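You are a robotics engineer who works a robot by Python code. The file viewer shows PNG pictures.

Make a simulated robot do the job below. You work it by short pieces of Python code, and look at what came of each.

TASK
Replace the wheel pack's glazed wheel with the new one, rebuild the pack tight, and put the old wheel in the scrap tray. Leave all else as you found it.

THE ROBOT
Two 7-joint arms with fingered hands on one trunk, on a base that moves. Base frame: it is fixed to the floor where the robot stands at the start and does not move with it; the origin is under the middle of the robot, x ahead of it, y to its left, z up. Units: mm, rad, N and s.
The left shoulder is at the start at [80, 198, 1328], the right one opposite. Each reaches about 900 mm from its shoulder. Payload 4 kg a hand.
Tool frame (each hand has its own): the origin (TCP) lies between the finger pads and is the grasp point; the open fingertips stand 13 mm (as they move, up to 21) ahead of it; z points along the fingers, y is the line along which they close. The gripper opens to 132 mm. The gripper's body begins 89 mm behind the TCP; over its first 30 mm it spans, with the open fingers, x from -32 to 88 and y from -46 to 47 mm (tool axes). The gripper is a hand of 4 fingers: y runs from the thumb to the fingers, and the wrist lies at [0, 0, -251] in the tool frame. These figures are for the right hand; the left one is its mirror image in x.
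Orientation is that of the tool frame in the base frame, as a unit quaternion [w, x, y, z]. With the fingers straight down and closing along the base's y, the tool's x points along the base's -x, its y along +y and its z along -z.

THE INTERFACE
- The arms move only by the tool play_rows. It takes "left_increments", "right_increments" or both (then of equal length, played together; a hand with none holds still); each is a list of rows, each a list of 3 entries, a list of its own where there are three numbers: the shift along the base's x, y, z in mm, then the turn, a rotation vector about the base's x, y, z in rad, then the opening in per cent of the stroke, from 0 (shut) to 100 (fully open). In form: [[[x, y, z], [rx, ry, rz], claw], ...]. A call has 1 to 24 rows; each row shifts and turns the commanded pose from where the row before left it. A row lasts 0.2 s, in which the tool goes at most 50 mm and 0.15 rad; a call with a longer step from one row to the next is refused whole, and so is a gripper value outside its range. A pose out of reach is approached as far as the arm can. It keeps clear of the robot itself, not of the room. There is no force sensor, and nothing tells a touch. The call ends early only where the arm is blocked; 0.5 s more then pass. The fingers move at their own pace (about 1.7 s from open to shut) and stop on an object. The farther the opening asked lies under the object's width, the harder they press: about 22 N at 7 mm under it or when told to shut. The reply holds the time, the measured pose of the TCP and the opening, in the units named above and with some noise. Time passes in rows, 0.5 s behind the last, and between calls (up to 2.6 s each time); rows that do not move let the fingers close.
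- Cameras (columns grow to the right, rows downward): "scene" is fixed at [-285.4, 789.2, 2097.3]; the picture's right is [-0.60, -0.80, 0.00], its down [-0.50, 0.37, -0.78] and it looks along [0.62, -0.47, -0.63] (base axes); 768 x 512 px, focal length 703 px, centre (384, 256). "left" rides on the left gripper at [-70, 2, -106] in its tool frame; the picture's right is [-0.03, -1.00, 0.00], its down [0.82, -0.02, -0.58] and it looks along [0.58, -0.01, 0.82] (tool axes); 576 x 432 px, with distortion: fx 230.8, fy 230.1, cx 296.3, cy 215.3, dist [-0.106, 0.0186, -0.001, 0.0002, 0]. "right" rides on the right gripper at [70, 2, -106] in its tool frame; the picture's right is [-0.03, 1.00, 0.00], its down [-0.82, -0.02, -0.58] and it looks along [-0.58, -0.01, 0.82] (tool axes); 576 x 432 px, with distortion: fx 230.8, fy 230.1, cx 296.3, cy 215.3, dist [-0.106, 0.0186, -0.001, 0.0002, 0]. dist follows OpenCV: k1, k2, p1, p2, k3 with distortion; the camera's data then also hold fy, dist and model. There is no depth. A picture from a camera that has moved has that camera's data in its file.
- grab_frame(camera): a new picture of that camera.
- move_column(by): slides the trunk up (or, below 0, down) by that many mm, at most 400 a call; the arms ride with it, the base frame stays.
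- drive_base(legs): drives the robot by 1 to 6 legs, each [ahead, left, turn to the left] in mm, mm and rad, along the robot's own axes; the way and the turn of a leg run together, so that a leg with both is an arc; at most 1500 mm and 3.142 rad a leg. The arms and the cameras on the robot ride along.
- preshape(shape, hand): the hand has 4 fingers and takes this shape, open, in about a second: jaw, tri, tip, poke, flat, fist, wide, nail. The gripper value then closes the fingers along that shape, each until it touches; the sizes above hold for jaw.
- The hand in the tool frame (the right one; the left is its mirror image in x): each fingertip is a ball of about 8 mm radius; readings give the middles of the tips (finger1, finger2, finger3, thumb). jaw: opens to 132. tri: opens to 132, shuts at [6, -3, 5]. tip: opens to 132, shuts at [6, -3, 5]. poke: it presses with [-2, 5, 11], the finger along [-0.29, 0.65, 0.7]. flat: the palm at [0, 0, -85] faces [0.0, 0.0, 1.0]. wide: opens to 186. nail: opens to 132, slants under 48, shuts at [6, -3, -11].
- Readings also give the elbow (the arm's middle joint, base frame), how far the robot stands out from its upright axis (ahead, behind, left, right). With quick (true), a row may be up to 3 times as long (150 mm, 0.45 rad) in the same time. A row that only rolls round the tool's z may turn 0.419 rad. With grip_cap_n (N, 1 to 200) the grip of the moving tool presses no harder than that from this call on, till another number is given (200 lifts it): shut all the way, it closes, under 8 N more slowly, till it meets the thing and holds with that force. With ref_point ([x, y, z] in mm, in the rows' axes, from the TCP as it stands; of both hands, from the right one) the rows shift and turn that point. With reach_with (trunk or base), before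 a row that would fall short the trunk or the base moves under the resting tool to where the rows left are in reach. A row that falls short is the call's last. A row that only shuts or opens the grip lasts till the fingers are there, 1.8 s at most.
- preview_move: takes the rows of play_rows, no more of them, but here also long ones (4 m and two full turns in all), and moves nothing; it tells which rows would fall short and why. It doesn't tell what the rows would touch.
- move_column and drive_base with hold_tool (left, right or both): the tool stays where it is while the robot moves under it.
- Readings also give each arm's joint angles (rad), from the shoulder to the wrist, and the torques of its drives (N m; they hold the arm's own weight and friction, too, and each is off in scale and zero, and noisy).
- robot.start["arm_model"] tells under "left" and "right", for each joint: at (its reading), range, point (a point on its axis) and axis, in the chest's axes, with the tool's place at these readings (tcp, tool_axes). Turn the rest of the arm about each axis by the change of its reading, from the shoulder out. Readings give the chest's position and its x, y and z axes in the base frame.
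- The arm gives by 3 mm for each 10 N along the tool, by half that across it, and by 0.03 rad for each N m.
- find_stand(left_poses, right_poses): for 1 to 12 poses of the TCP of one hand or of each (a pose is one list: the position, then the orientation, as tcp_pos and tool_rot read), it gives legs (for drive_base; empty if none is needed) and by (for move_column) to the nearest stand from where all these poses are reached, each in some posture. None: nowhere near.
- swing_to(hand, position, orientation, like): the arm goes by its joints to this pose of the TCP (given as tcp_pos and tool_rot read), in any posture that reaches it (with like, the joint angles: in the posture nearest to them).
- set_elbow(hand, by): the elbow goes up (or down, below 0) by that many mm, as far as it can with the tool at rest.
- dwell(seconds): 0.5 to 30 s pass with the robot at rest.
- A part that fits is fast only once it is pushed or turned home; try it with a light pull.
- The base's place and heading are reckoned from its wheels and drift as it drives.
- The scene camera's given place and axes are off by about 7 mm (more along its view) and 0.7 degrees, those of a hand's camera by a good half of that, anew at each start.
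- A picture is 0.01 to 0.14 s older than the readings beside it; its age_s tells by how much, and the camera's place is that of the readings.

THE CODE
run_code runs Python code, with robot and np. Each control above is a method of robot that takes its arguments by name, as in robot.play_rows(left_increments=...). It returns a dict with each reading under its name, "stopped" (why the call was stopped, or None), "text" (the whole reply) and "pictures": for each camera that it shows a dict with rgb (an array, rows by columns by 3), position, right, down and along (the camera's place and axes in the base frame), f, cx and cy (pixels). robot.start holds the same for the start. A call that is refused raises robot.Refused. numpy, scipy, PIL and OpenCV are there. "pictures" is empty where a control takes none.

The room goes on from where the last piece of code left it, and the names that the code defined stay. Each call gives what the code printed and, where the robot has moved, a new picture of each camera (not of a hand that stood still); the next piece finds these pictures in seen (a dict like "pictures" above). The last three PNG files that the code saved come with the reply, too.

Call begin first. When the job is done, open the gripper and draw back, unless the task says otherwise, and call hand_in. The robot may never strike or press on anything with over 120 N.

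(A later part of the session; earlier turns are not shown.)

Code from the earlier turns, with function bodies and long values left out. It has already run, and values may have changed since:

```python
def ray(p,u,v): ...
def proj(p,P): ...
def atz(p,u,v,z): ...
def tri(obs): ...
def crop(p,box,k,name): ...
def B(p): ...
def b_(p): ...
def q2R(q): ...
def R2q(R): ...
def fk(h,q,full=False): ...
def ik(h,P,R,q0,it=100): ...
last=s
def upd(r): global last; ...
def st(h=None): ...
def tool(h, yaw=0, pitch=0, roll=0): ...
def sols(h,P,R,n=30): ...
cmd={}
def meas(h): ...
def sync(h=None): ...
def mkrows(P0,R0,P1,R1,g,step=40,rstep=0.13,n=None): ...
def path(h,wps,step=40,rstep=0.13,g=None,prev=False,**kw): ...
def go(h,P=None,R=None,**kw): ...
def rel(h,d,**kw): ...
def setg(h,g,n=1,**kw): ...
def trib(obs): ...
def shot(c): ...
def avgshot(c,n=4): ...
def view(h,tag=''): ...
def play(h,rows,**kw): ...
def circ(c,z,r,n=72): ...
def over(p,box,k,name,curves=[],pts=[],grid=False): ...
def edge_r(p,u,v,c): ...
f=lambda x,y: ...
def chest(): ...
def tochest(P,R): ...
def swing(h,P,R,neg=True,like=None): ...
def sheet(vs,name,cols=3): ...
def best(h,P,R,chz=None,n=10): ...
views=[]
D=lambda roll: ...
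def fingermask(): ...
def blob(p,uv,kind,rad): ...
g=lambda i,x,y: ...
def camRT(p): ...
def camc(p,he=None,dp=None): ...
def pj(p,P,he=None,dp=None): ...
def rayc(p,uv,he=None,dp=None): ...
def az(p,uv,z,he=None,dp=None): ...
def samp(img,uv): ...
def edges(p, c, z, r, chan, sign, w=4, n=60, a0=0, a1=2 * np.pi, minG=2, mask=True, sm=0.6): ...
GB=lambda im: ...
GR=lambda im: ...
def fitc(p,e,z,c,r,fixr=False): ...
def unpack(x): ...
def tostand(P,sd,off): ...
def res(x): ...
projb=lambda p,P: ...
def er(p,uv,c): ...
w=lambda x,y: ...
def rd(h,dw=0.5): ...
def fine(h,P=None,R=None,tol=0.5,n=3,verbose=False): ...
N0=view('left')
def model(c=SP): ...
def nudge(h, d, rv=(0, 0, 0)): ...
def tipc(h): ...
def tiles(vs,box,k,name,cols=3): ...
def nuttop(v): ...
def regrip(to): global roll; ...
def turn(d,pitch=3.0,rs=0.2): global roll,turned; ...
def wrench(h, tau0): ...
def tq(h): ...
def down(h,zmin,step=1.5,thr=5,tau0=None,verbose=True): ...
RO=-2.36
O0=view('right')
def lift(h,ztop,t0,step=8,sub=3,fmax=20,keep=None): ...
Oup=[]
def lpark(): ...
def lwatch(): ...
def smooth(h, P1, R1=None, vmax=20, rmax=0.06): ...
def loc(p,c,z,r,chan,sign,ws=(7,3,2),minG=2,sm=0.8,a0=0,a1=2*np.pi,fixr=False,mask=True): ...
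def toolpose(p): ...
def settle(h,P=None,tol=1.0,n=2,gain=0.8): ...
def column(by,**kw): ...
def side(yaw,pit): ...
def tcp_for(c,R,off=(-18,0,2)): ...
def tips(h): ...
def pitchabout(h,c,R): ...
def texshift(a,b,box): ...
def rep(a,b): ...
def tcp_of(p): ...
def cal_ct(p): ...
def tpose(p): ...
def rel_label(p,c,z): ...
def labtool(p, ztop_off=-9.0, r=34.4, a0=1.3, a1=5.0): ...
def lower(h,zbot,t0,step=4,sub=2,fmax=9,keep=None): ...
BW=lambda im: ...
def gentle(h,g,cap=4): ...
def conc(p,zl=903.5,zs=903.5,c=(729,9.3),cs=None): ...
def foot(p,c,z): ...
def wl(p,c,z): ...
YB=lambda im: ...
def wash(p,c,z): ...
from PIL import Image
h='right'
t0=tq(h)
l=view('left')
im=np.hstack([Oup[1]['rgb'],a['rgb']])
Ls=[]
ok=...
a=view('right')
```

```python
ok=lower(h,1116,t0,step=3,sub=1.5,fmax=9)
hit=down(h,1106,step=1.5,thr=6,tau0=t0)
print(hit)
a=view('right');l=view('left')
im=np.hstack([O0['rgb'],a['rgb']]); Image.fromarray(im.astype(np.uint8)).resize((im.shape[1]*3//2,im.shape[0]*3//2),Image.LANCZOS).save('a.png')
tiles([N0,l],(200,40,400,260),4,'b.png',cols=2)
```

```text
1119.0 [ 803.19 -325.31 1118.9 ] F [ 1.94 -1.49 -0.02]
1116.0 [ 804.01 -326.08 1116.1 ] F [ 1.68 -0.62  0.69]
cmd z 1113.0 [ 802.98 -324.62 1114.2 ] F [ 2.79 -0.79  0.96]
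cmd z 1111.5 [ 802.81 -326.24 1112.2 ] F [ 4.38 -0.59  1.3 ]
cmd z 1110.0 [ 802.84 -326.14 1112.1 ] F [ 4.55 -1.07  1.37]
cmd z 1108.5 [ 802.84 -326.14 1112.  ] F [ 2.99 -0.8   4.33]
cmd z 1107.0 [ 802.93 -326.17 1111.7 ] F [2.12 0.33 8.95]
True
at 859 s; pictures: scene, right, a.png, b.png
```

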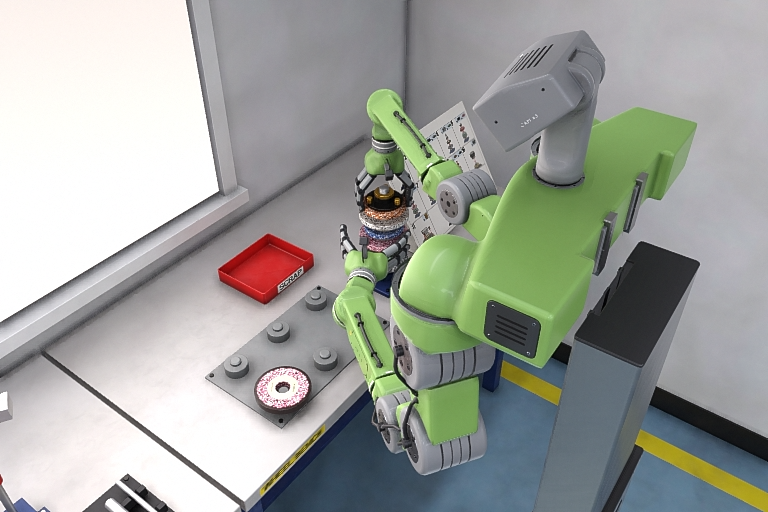

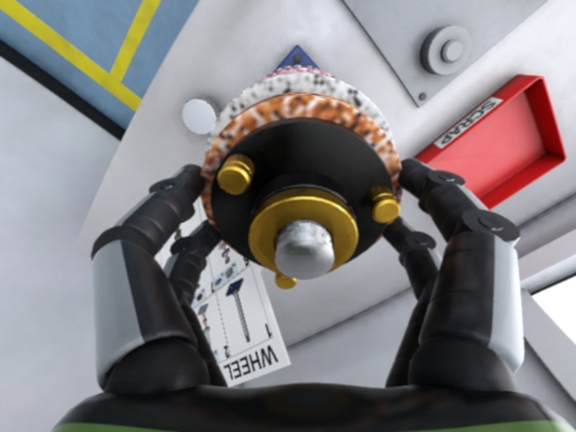

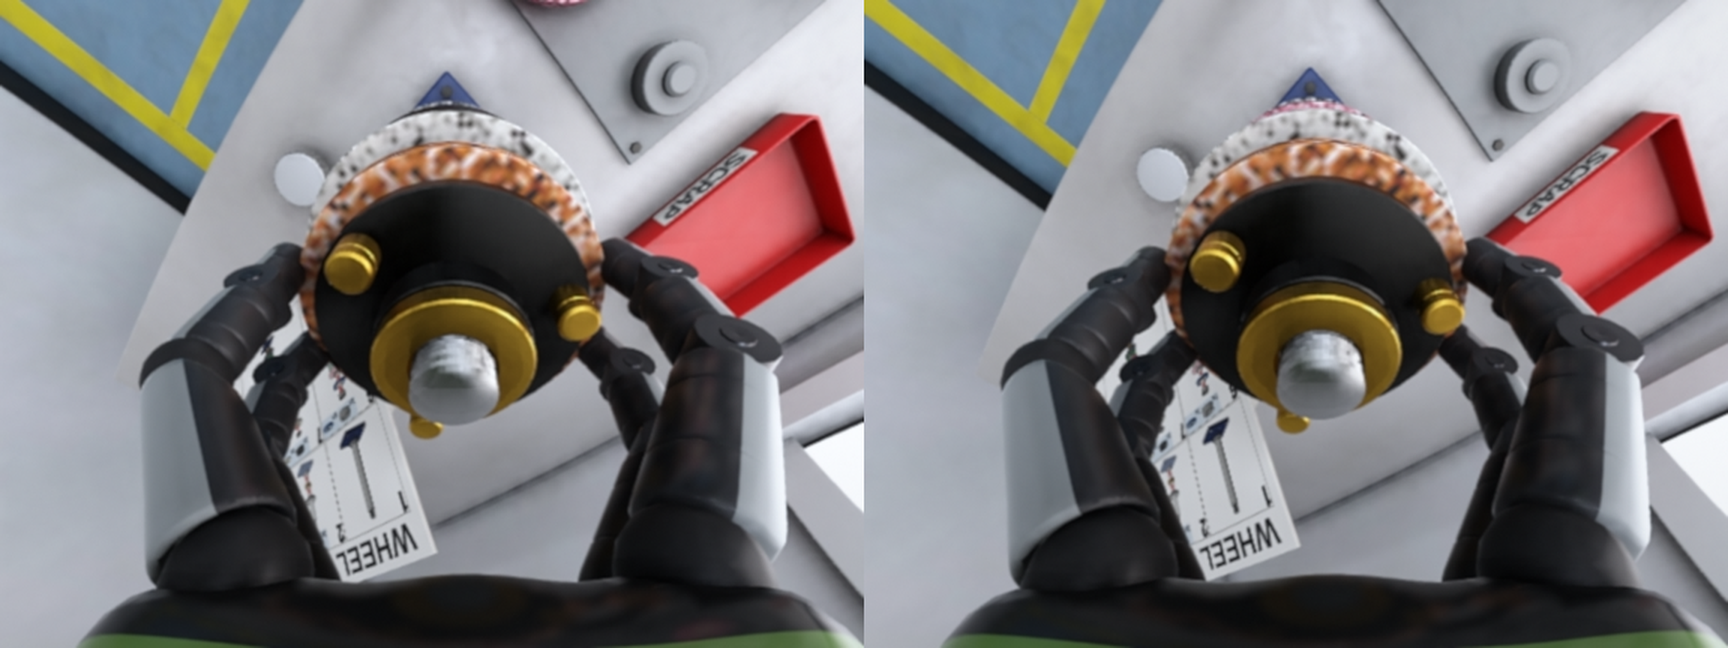

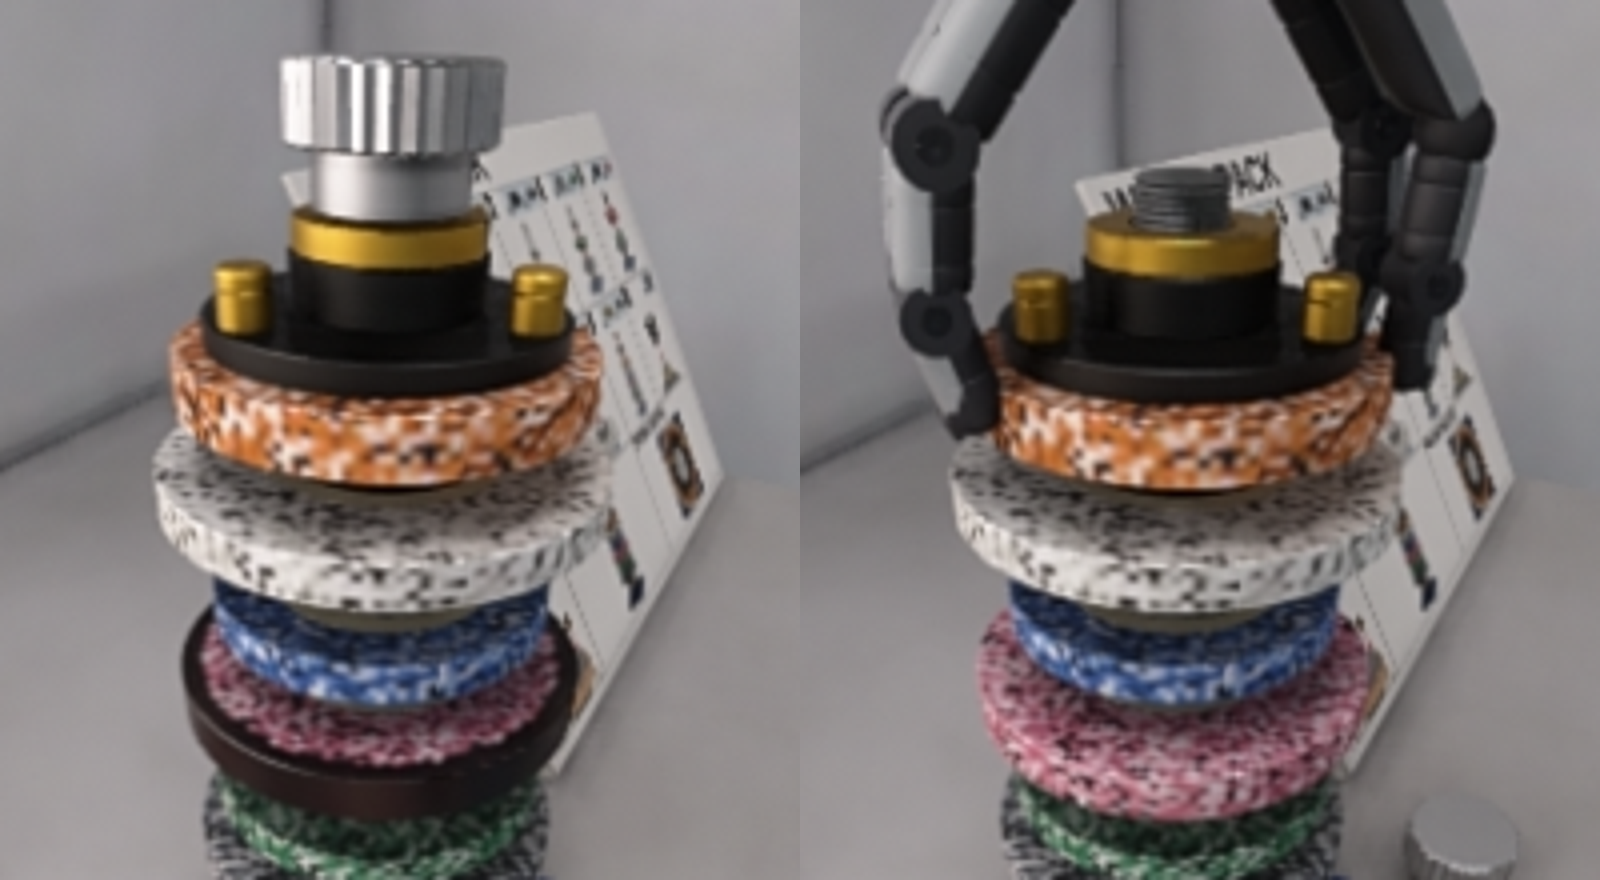

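```python
rel(h,[0,0,3],step=1.5)
setg(h,76);setg(h,95);setg(h,95,n=2)
a0=view('right')
rel(h,[0,0,40],step=8)
a=view('right');l=view('left')
tiles([O0,a0],(180,80,420,300),4,'a.png',cols=2)
tiles([N0,l],(200,40,400,260),4,'b.png',cols=2)
print(meas(h)[0])
print([ (v['tag'],v['hand'],np.round(v['tcp'][0])) for v in views][:60])
```

```text
[ 802.92 -324.5  1149.8 ]
[('', 'right', array([ 656.,   51., 1129.])), ('', 'right', array([ 741.,  -44., 1033.])), ('', 'right', array([ 800.,  -42., 1030.])), ('', 'right', array([ 830.,  -42., 1059.])), ('', 'right', array([ 800.,  -65., 1061.])), ('', 'right', array([ 789., -332., 1224.])), ('', 'right', array([ 795., -329., 1211.])), ('', 'right', array([ 796., -332., 1210.])), ('', 'right', array([ 796., -330., 1211.])), ('', 'left', array([ 735., -196., 1104.])), ('', 'left', array([ 736., -197., 1102.])), ('', 'right', array([ 799., -324., 1206.])), ('', 'left', array([ 736., -197., 1102.])), ('', 'right', array([ 798., -325., 1169.])), ('', 'left', array([ 736., -197., 1102.])), ('', 'left', array([ 736., -197., 1102.])), ('', 'left', array([ 736., -197., 1103.])), ('', 'left', array([ 736., -197., 1104.])), ('', 'left', array([ 736., -198., 1104.])), ('', 'left', array([ 736., -198., 1104.])), ('', 'left', array([ 735., -197., 1105.])), ('', 'left', array([ 737., -196., 1103.])), ('', 'left', array([ 736., -196., 1105.])), ('', 'left', array([ 736., -196., 1105.])), ('', 'left', array([ 735., -197., 1105.])), ('', 'left', array([ 737., -197., 1104.])), ('', 'left', array([ 736., -197., 1104.])), ('', 'left', array([ 735., -197., 1104.])), ('', 'left', array([ 735., -198., 1103.])), ('', 'left', array([ 735., -198., 1103.])), ('', 'left', array([ 735., -198., 1103.])), ('', 'left', array([ 736., -197., 1104.])), ('', 'left',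 array([ 734., -197., 1105.])), ('', 'left', array([ 736., -198., 1106.])), ('', 'left', array([ 735., -198., 1106.])), ('', 'right', array([ 802., -328., 1216.])), ('', 'right', array([ 704., -419.,  937.])), ('', 'right', array([ 799., -325., 1204.])), ('', 'left', array([ 735., -197., 1105.])), ('', 'right', array([ 801., -326., 1110.])), ('', 'right', array([ 801., -326., 1110.])), ('', 'left', array([ 735., -198., 1104.])), ('', 'right', array([ 803., -328., 1124.])), ('', 'right', array([ 802., -327., 1135.])), ('', 'right', array([ 805., -325., 1145.])), ('', 'right', array([ 801., -327., 1158.])), ('', 'right', array([ 802., -327., 1169.])), ('', 'right', array([ 802., -325., 1180.])), ('', 'right', array([ 803., -325., 1190.])), ('', 'right', array([ 802., -325., 1193.])), ('', 'left', array([ 736., -197., 1105.])), ('', 'left', array([ 694.,  342., 1129.])), ('', 'right', array([ 876., -134.,  907.])), ('', 'right', array([ 878., -133.,  905.])), ('', 'right', array([ 879., -136.,  961.])), ('', 'right', array([ 803., -323., 1191.])), ('', 'right', array([ 802., -324., 1191.])), ('', 'right', array([ 800., -324., 1141.])), ('', 'right', array([ 801., -326., 1079.])), ('', 'right', array([ 802., -324., 1105.]))]
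at 864 s; pictures: scene, right, a.png, b.png
```

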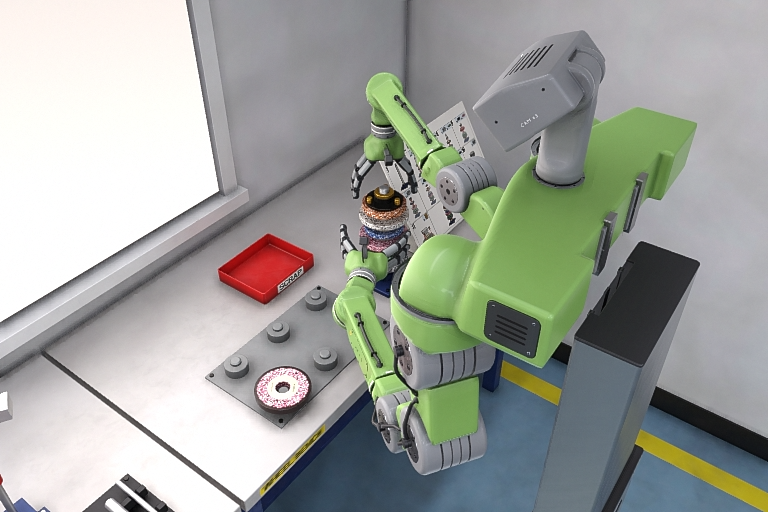

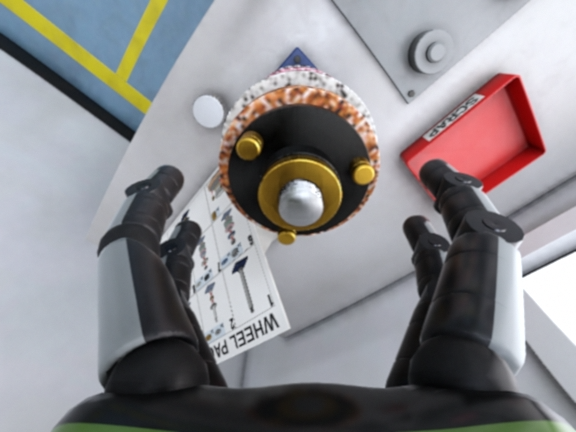

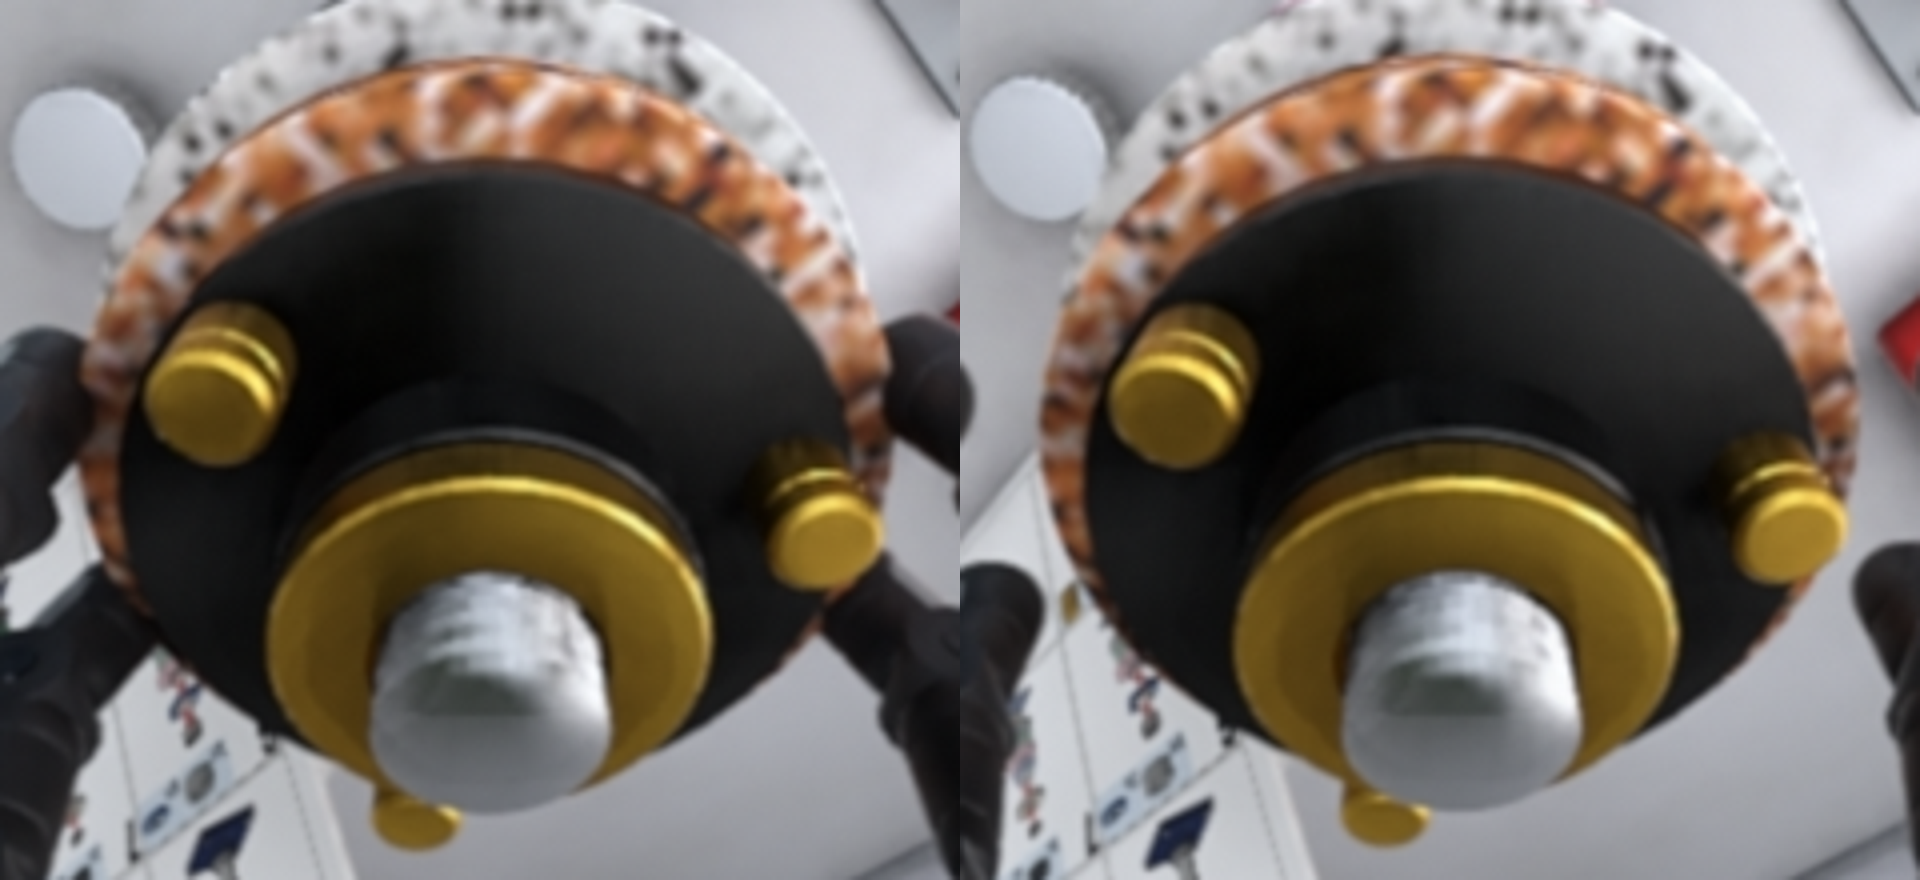

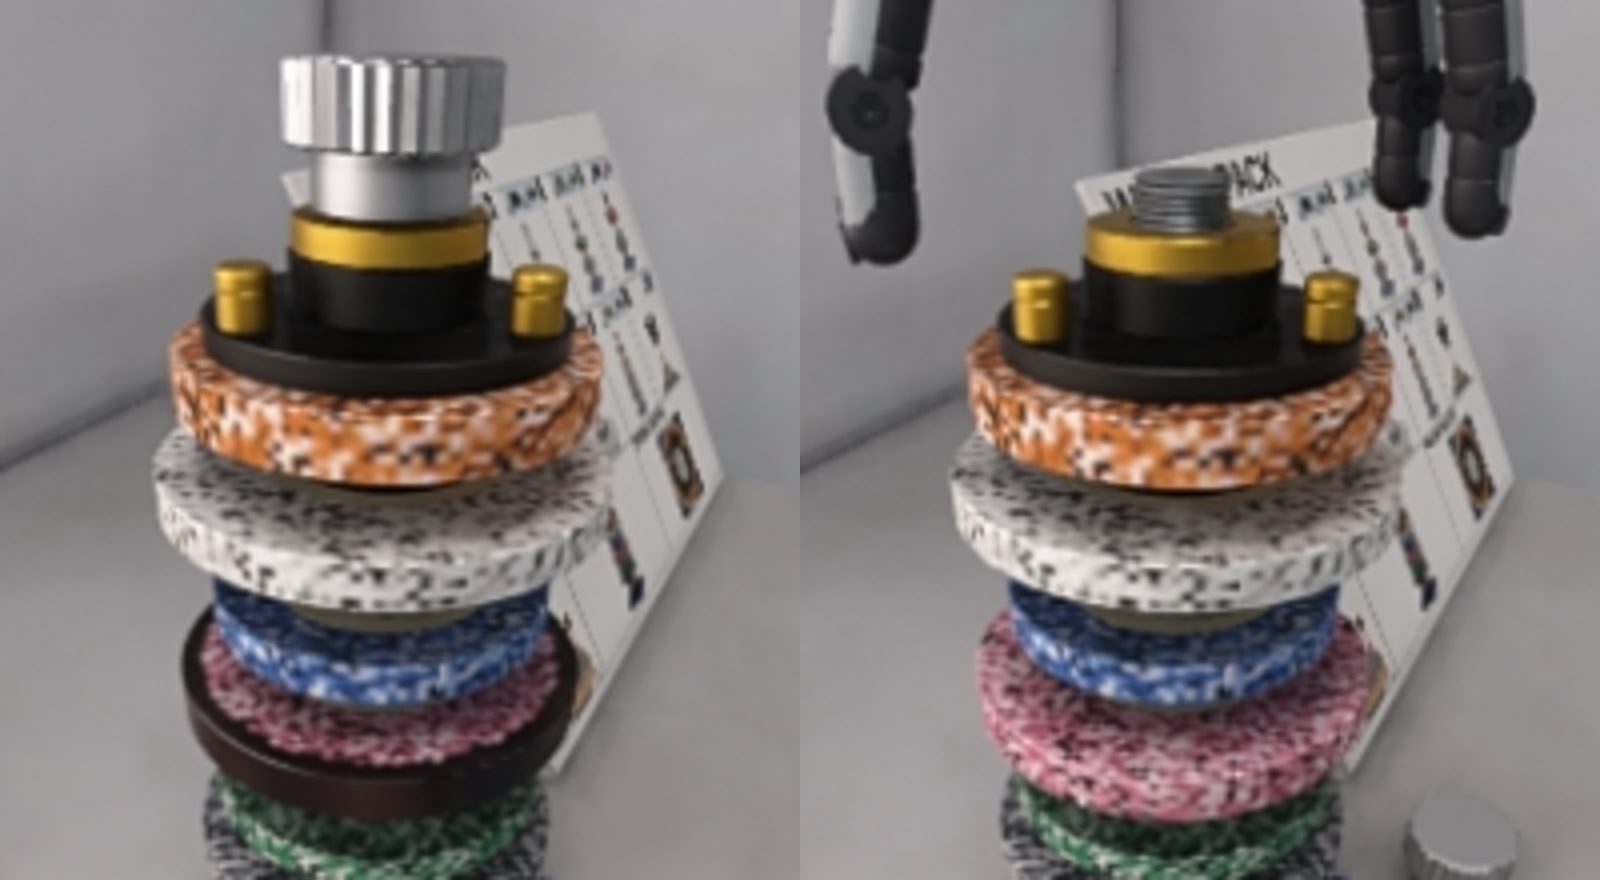

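```python
print(D(-np.pi), D(0), D(-2.36))
wps=[((802,-325,1205),D(RO)),((770,-400,1205),D(-np.pi)),((715,-450,1170),D(-np.pi)),((700,-440,1020),D(-np.pi)),((703,-420,940),D(-np.pi))]
path(h,wps,prev=True)
v=views[36]; print(v['tcp'])
crop(v,(0,0,576,432),1.5,'a.png')
crop(views[35],(0,0,576,432),1.5,'b.png')
print(views[35]['tcp'])
```

```text
[[-1.  0.  0.]
 [ 0.  1.  0.]
 [-0.  0. -1.]] [[ 1.  0.  0.]
 [ 0. -1.  0.]
 [ 0.  0. -1.]] [[-0.71  0.7   0.  ]
 [ 0.7   0.71  0.  ]
 [-0.    0.   -1.  ]]
every row is in reach
right fingertips at the last pose, as now bent (base frame): [[756.0, -135.0, 935.0], [791.0, -125.0, 936.0], [832.0, -260.0, 935.0], [798.0, -271.0, 935.0]]
(array([ 703.54, -418.74,  937.1 ]), array([[-1.,  0., -0.],
       [ 0.,  1., -0.],
       [ 0., -0., -1.]]))
(array([ 801.5 , -328.14, 1216.1 ]), array([[ 0.28, -0.96, -0.  ],
       [-0.96, -0.28, -0.  ],
       [ 0.  ,  0.  , -1.  ]]))
at 864 s; pictures: scene, a.png, b.png
```

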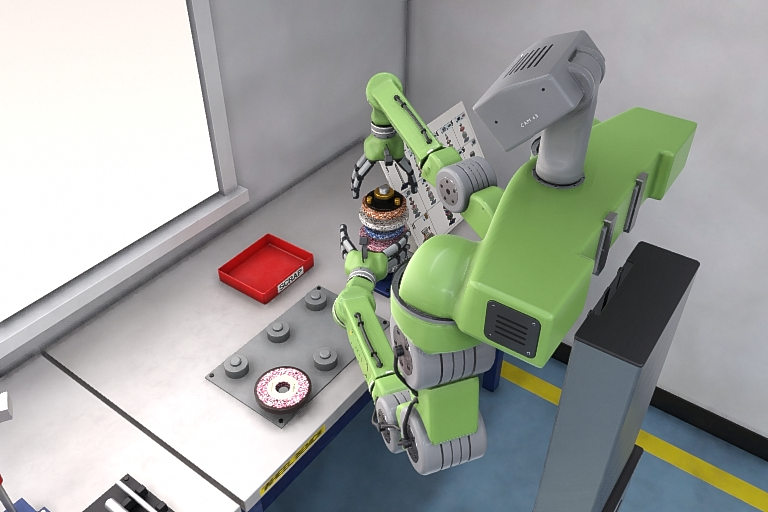

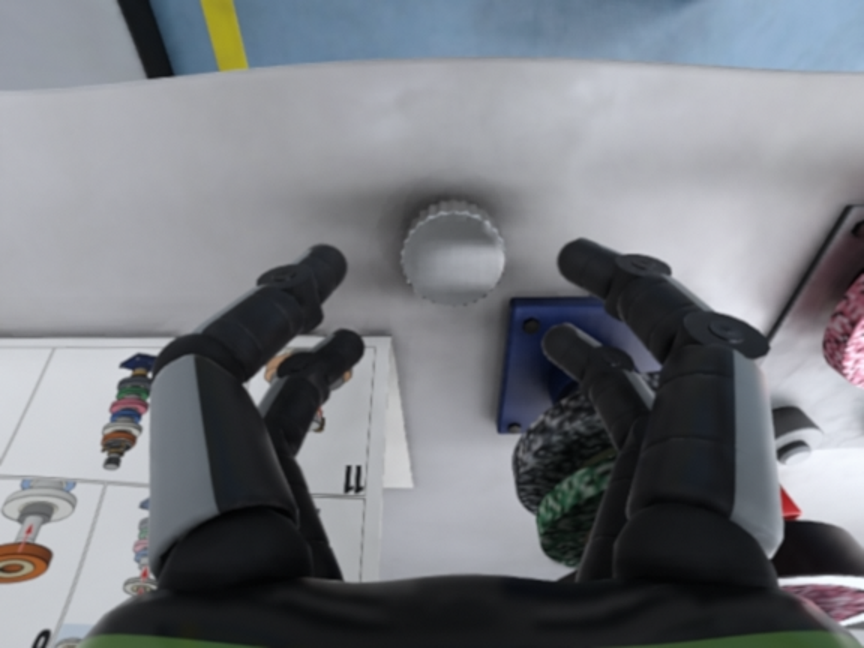

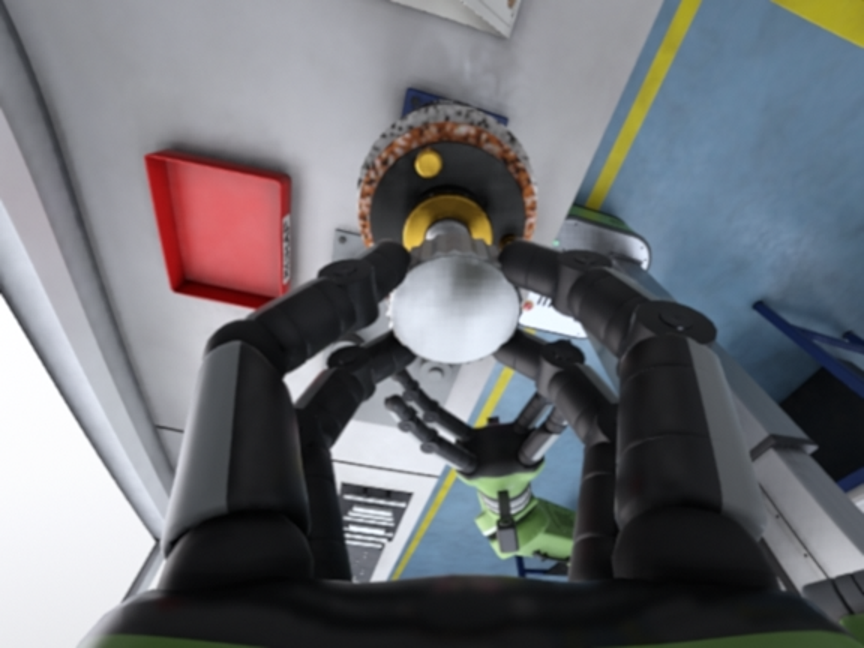

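```python
path(h,[((802,-325,1205),D(RO))],step=20)
setg(h,55)
path(h,[((770,-400,1205),D(-np.pi)),((715,-450,1170),D(-np.pi)),((700,-440,1020),D(-np.pi)),((703,-422,960),D(-np.pi)),((703.5,-419,937),D(-np.pi),12)],step=25)
settle(h,n=2)
a=view('right');l=view('left')
tiles([views[36],a],(180,80,420,300),4,'a.png',cols=2)
print(a['tcp'][0], last['right_joint angles'])
```

```text
settled [ 704.4 -419.   936.7] [-3.37  4.54  3.09]
[ 704.4 -419.   936.7] [0.611, 0.209, 0.784, 0.686, 0.695, -2.065, -1.471]
at 875 s; pictures: scene, right, a.png
```

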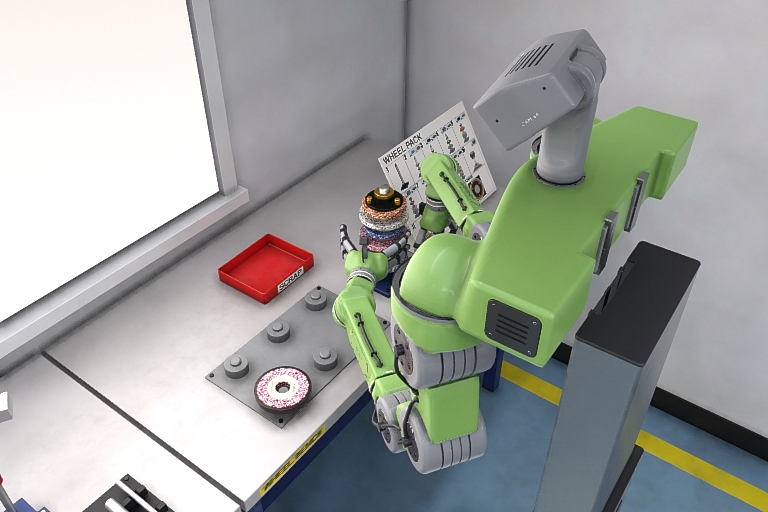

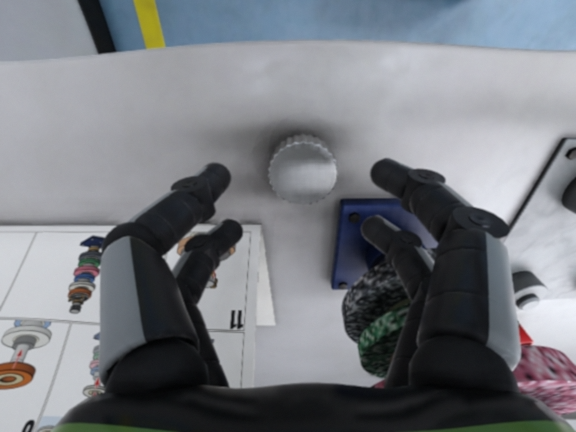

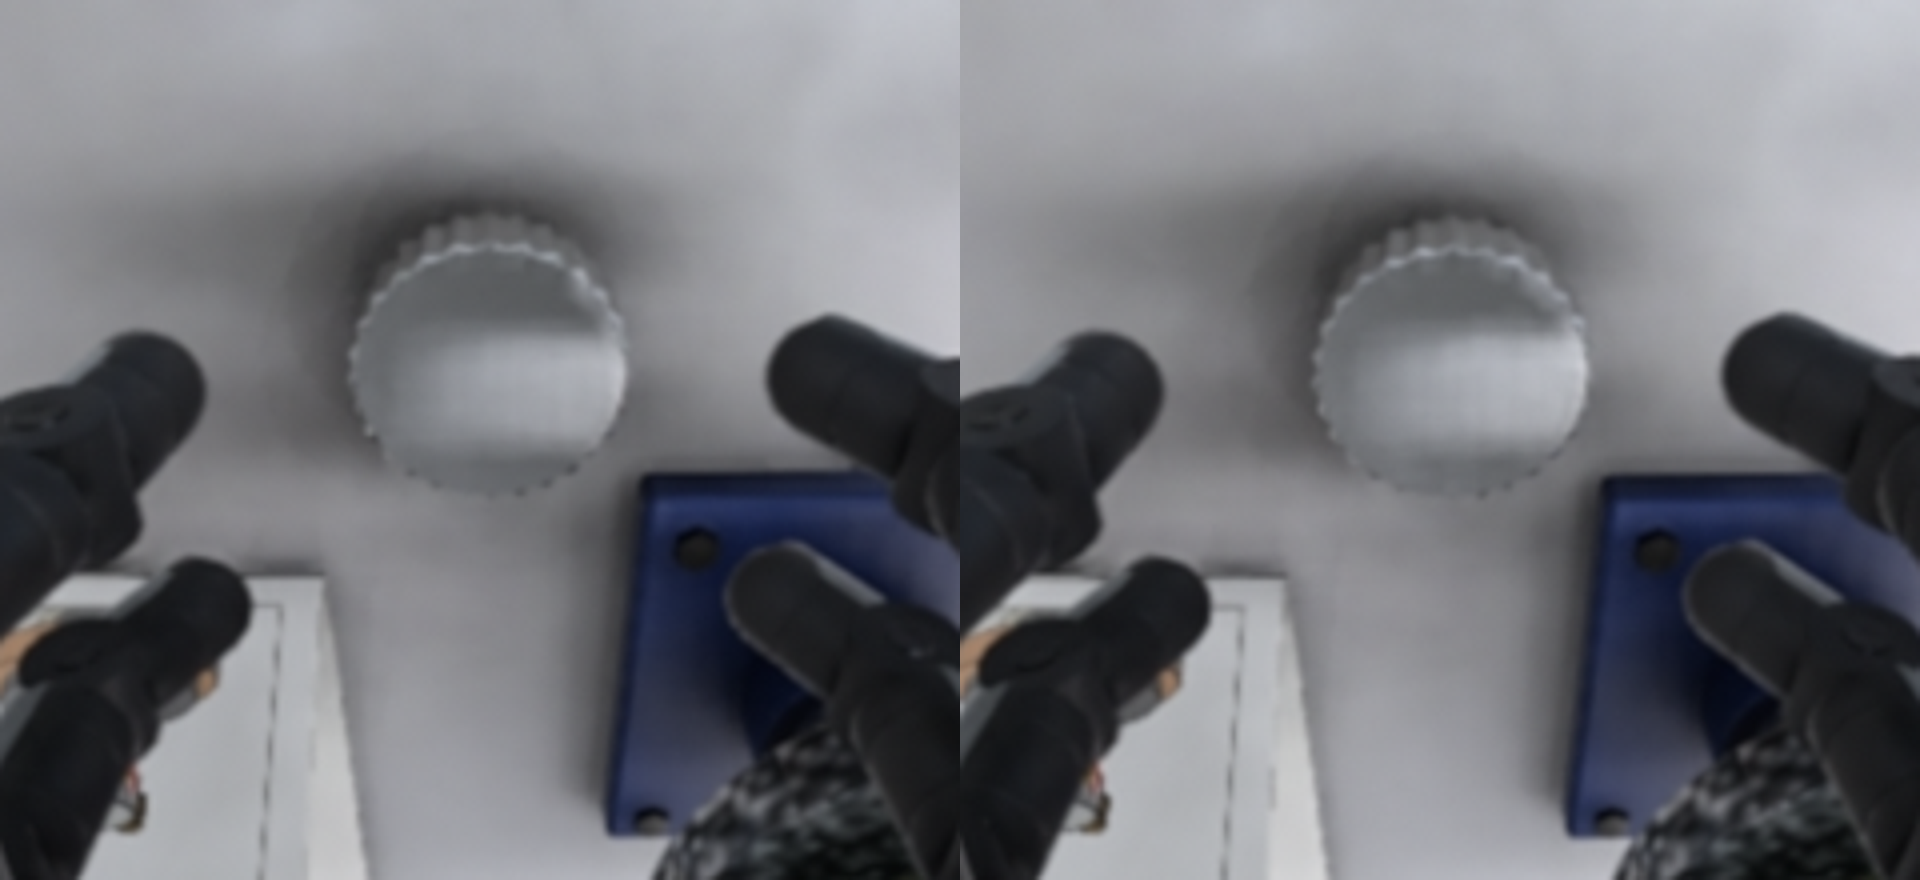

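```python
smooth(h,(703.5,-419.3,891),vmax=12)
settle(h,n=2)
a=view('right')
b=gentle(h,0)
print(tipc(h), last['right_fingertips'], meas(h)[0])
c=view('right')
tiles([a,c,views[35]],(180,80,420,300),2.6,'a.png',cols=3)
```

```text
settled [ 704.88 -420.19  892.3 ] [ 5.64 -2.86 -5.12]
grip 30.4 29.0 time 4.8
centre in tool [-0.75  2.2 ] R 29.0 -> bench [ 705.73 -418.02  891.71] [[17.5, 24.8, 4.2], [-17.7, 25.7, 5.6], [-18.6, -20.7, 4.2], [19.0, -19.0, 5.6]] [ 704.98 -420.22  891.7 ]
at 884 s; pictures: scene, right, a.png
```

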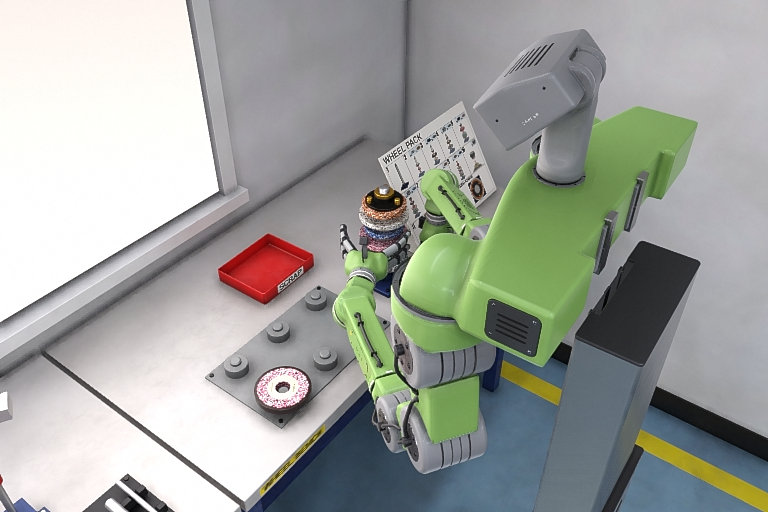

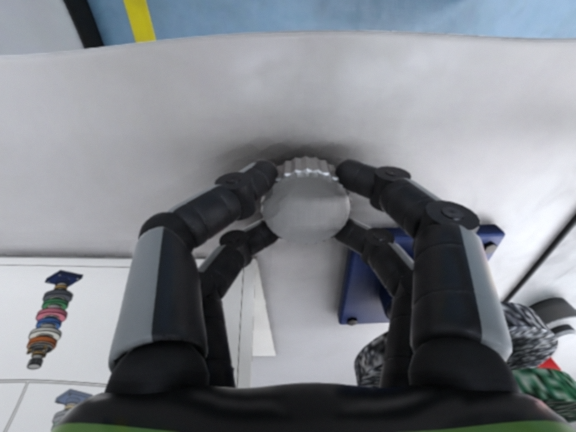

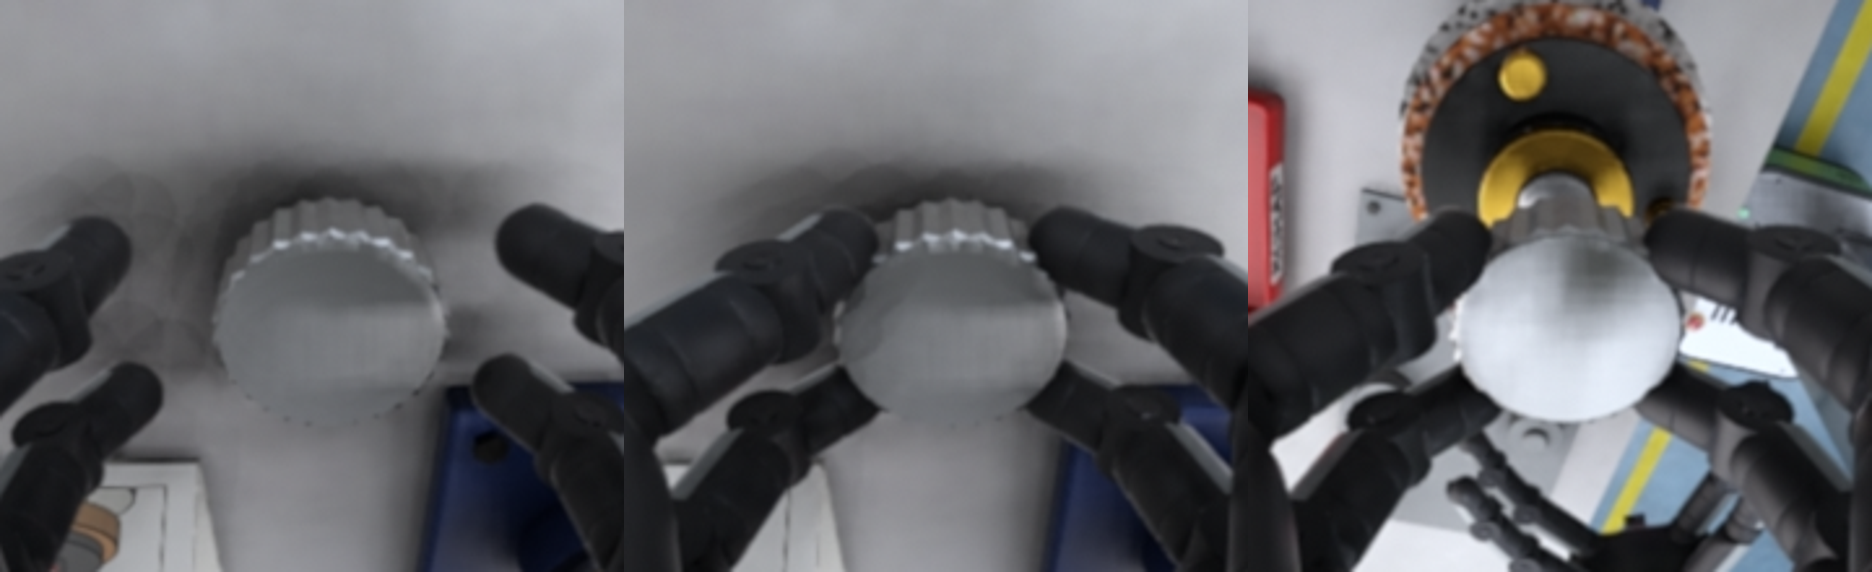

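```python
setg(h,40);setg(h,40)
nudge(h,[0,1.8,0]);print(rd(h)[0])
b=gentle(h,0)
print(tipc(h), last['right_fingertips'], meas(h)[0])
c=view('right')
tiles([c,views[35]],(180,80,420,300),3.5,'a.png',cols=3)
```

```text
[ 704.86 -419.56  892.  ]
grip 32.6 30.7 time 5.1
centre in tool [-0.85  1.01] R 28.7 -> bench [ 705.78 -419.41  890.81] [[18.0, 22.5, 4.2], [-17.7, 24.4, 4.7], [-17.7, -22.1, 5.2], [17.9, -20.9, 3.5]] [ 704.92 -420.41  890.8 ]
at 892 s; pictures: scene, a.png
```

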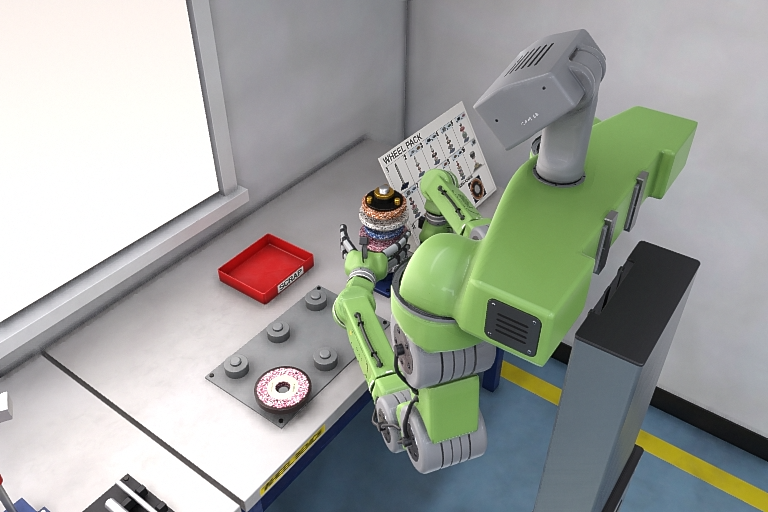

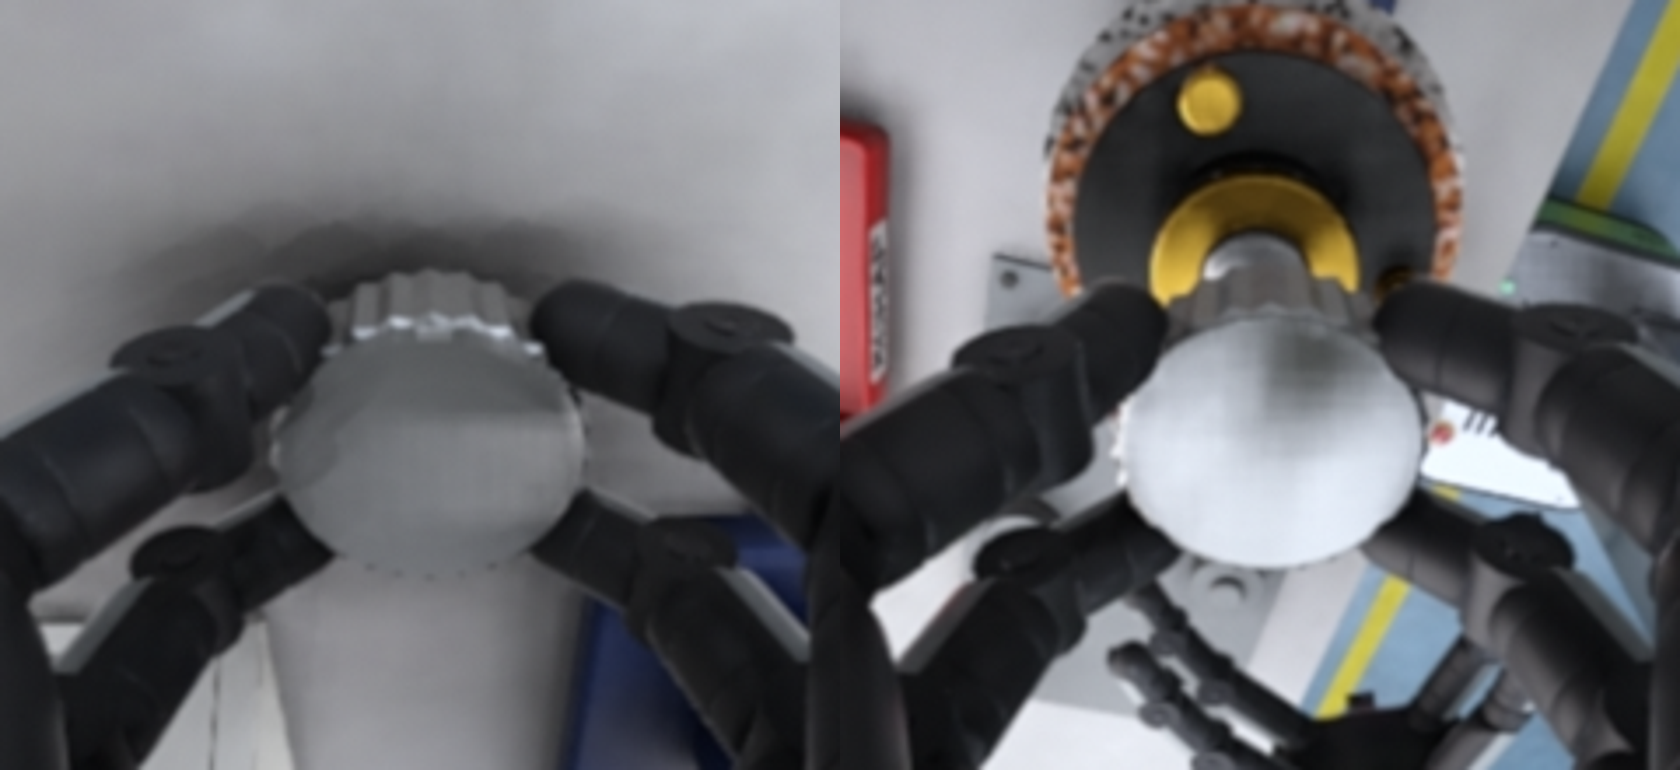

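```python
path(h,[((703.5,-421,915),None,6),((700,-440,1020),None),((715,-450,1170),None),((770,-400,1212),None),((801.5,-326,1216),None)],step=25)
print(meas(h)[0], last['right_joint angles'], last['right_grip_width'])
roll=-np.pi;turned=0;strip=[]
d=-5.0-roll;n=int(np.ceil(abs(d)/0.25))
play(h,[[[0,0,0],[0,0,-d/n],0.]]*n);roll=-5.0;cmd[h]=(cmd[h][0],D(roll))
settle(h,(801.5,-326,1216),n=3)
print(last['right_joint angles'])
a=view('right');l=view('left')
tiles([a,views[35]],(180,40,420,280),3.5,'a.png',cols=3)
crop(l,(190,0,410,200),4,'b.png')
```

```text
[ 803.16 -324.05 1214.  ] [0.367, 0.668, 1.19, 0.159, 1.159, -2.705, -0.761] 30.6
settled [ 801.36 -325.49 1216.3 ] [ 0.01  2.83 -0.73]
[0.368, 0.654, 1.127, 0.278, 1.29, -2.854, -2.492]
at 905 s; pictures: scene, right, a.png, b.png
```

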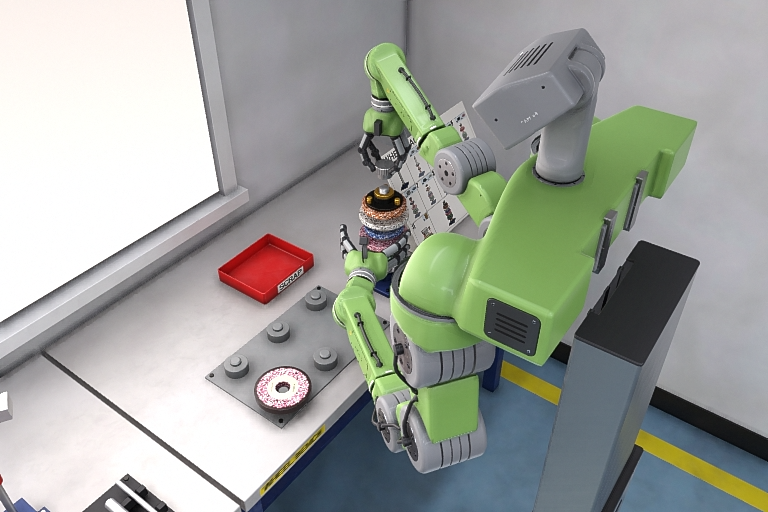

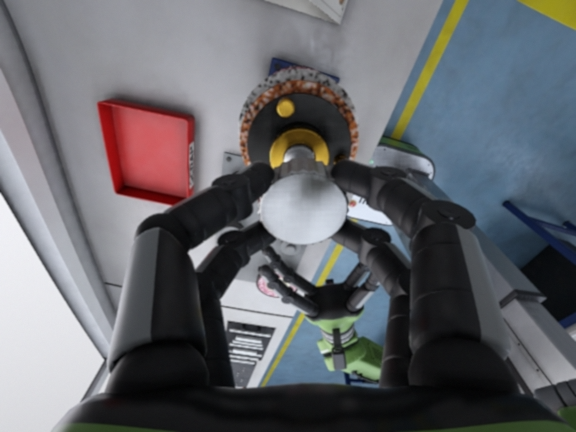

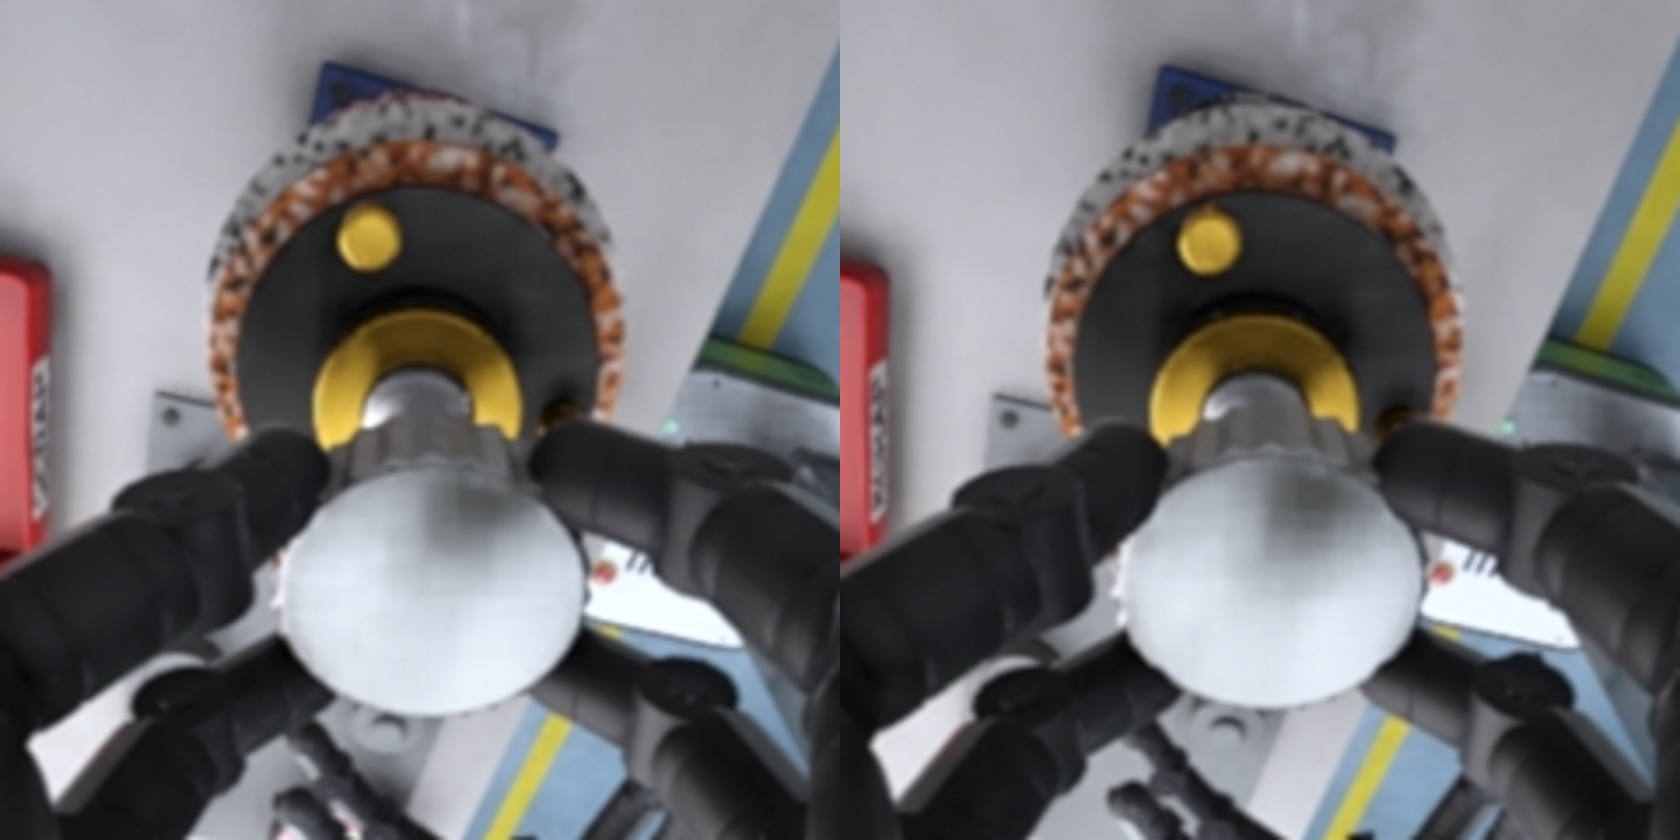

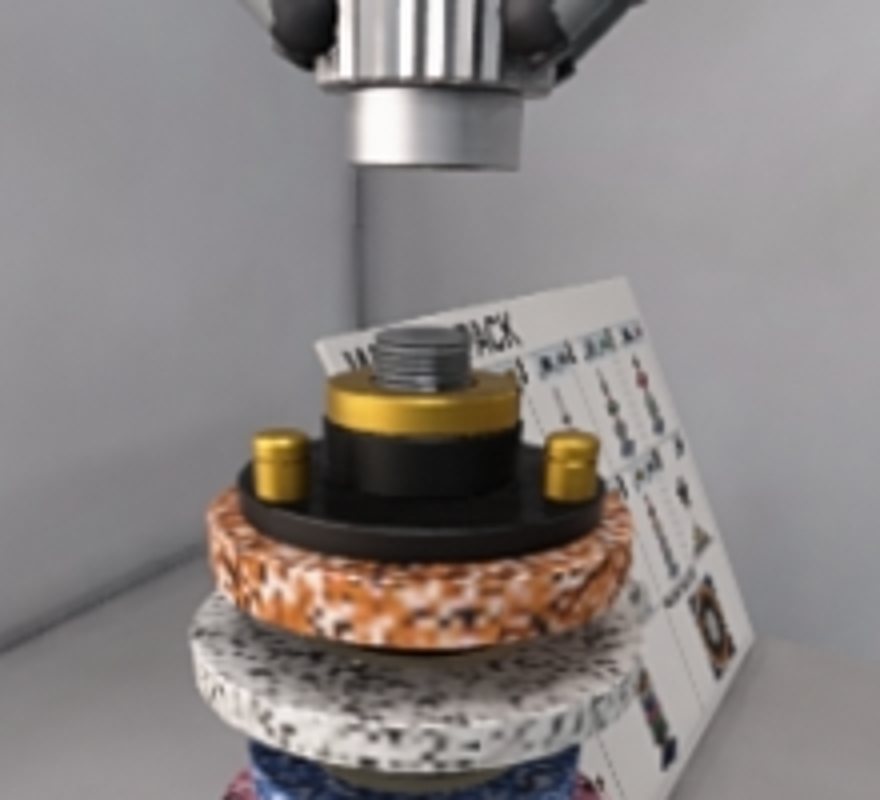

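```python
smooth(h,(803,-325.3,1187),vmax=8)
settle(h,n=2)
a=view('right');l=view('left')
print(tipc(h))
crop(a,(200,100,400,280),4,'a.png')
crop(l,(250,20,340,120),10,'b.png')
```

```text
settled [ 804.18 -324.46 1185.5 ] [ 0.01  2.83 -0.73]
centre in tool [-0.85  1.01] R 28.7 -> bench [ 802.98 -323.93 1185.5 ]
at 910 s; pictures: scene, right, a.png, b.png
```

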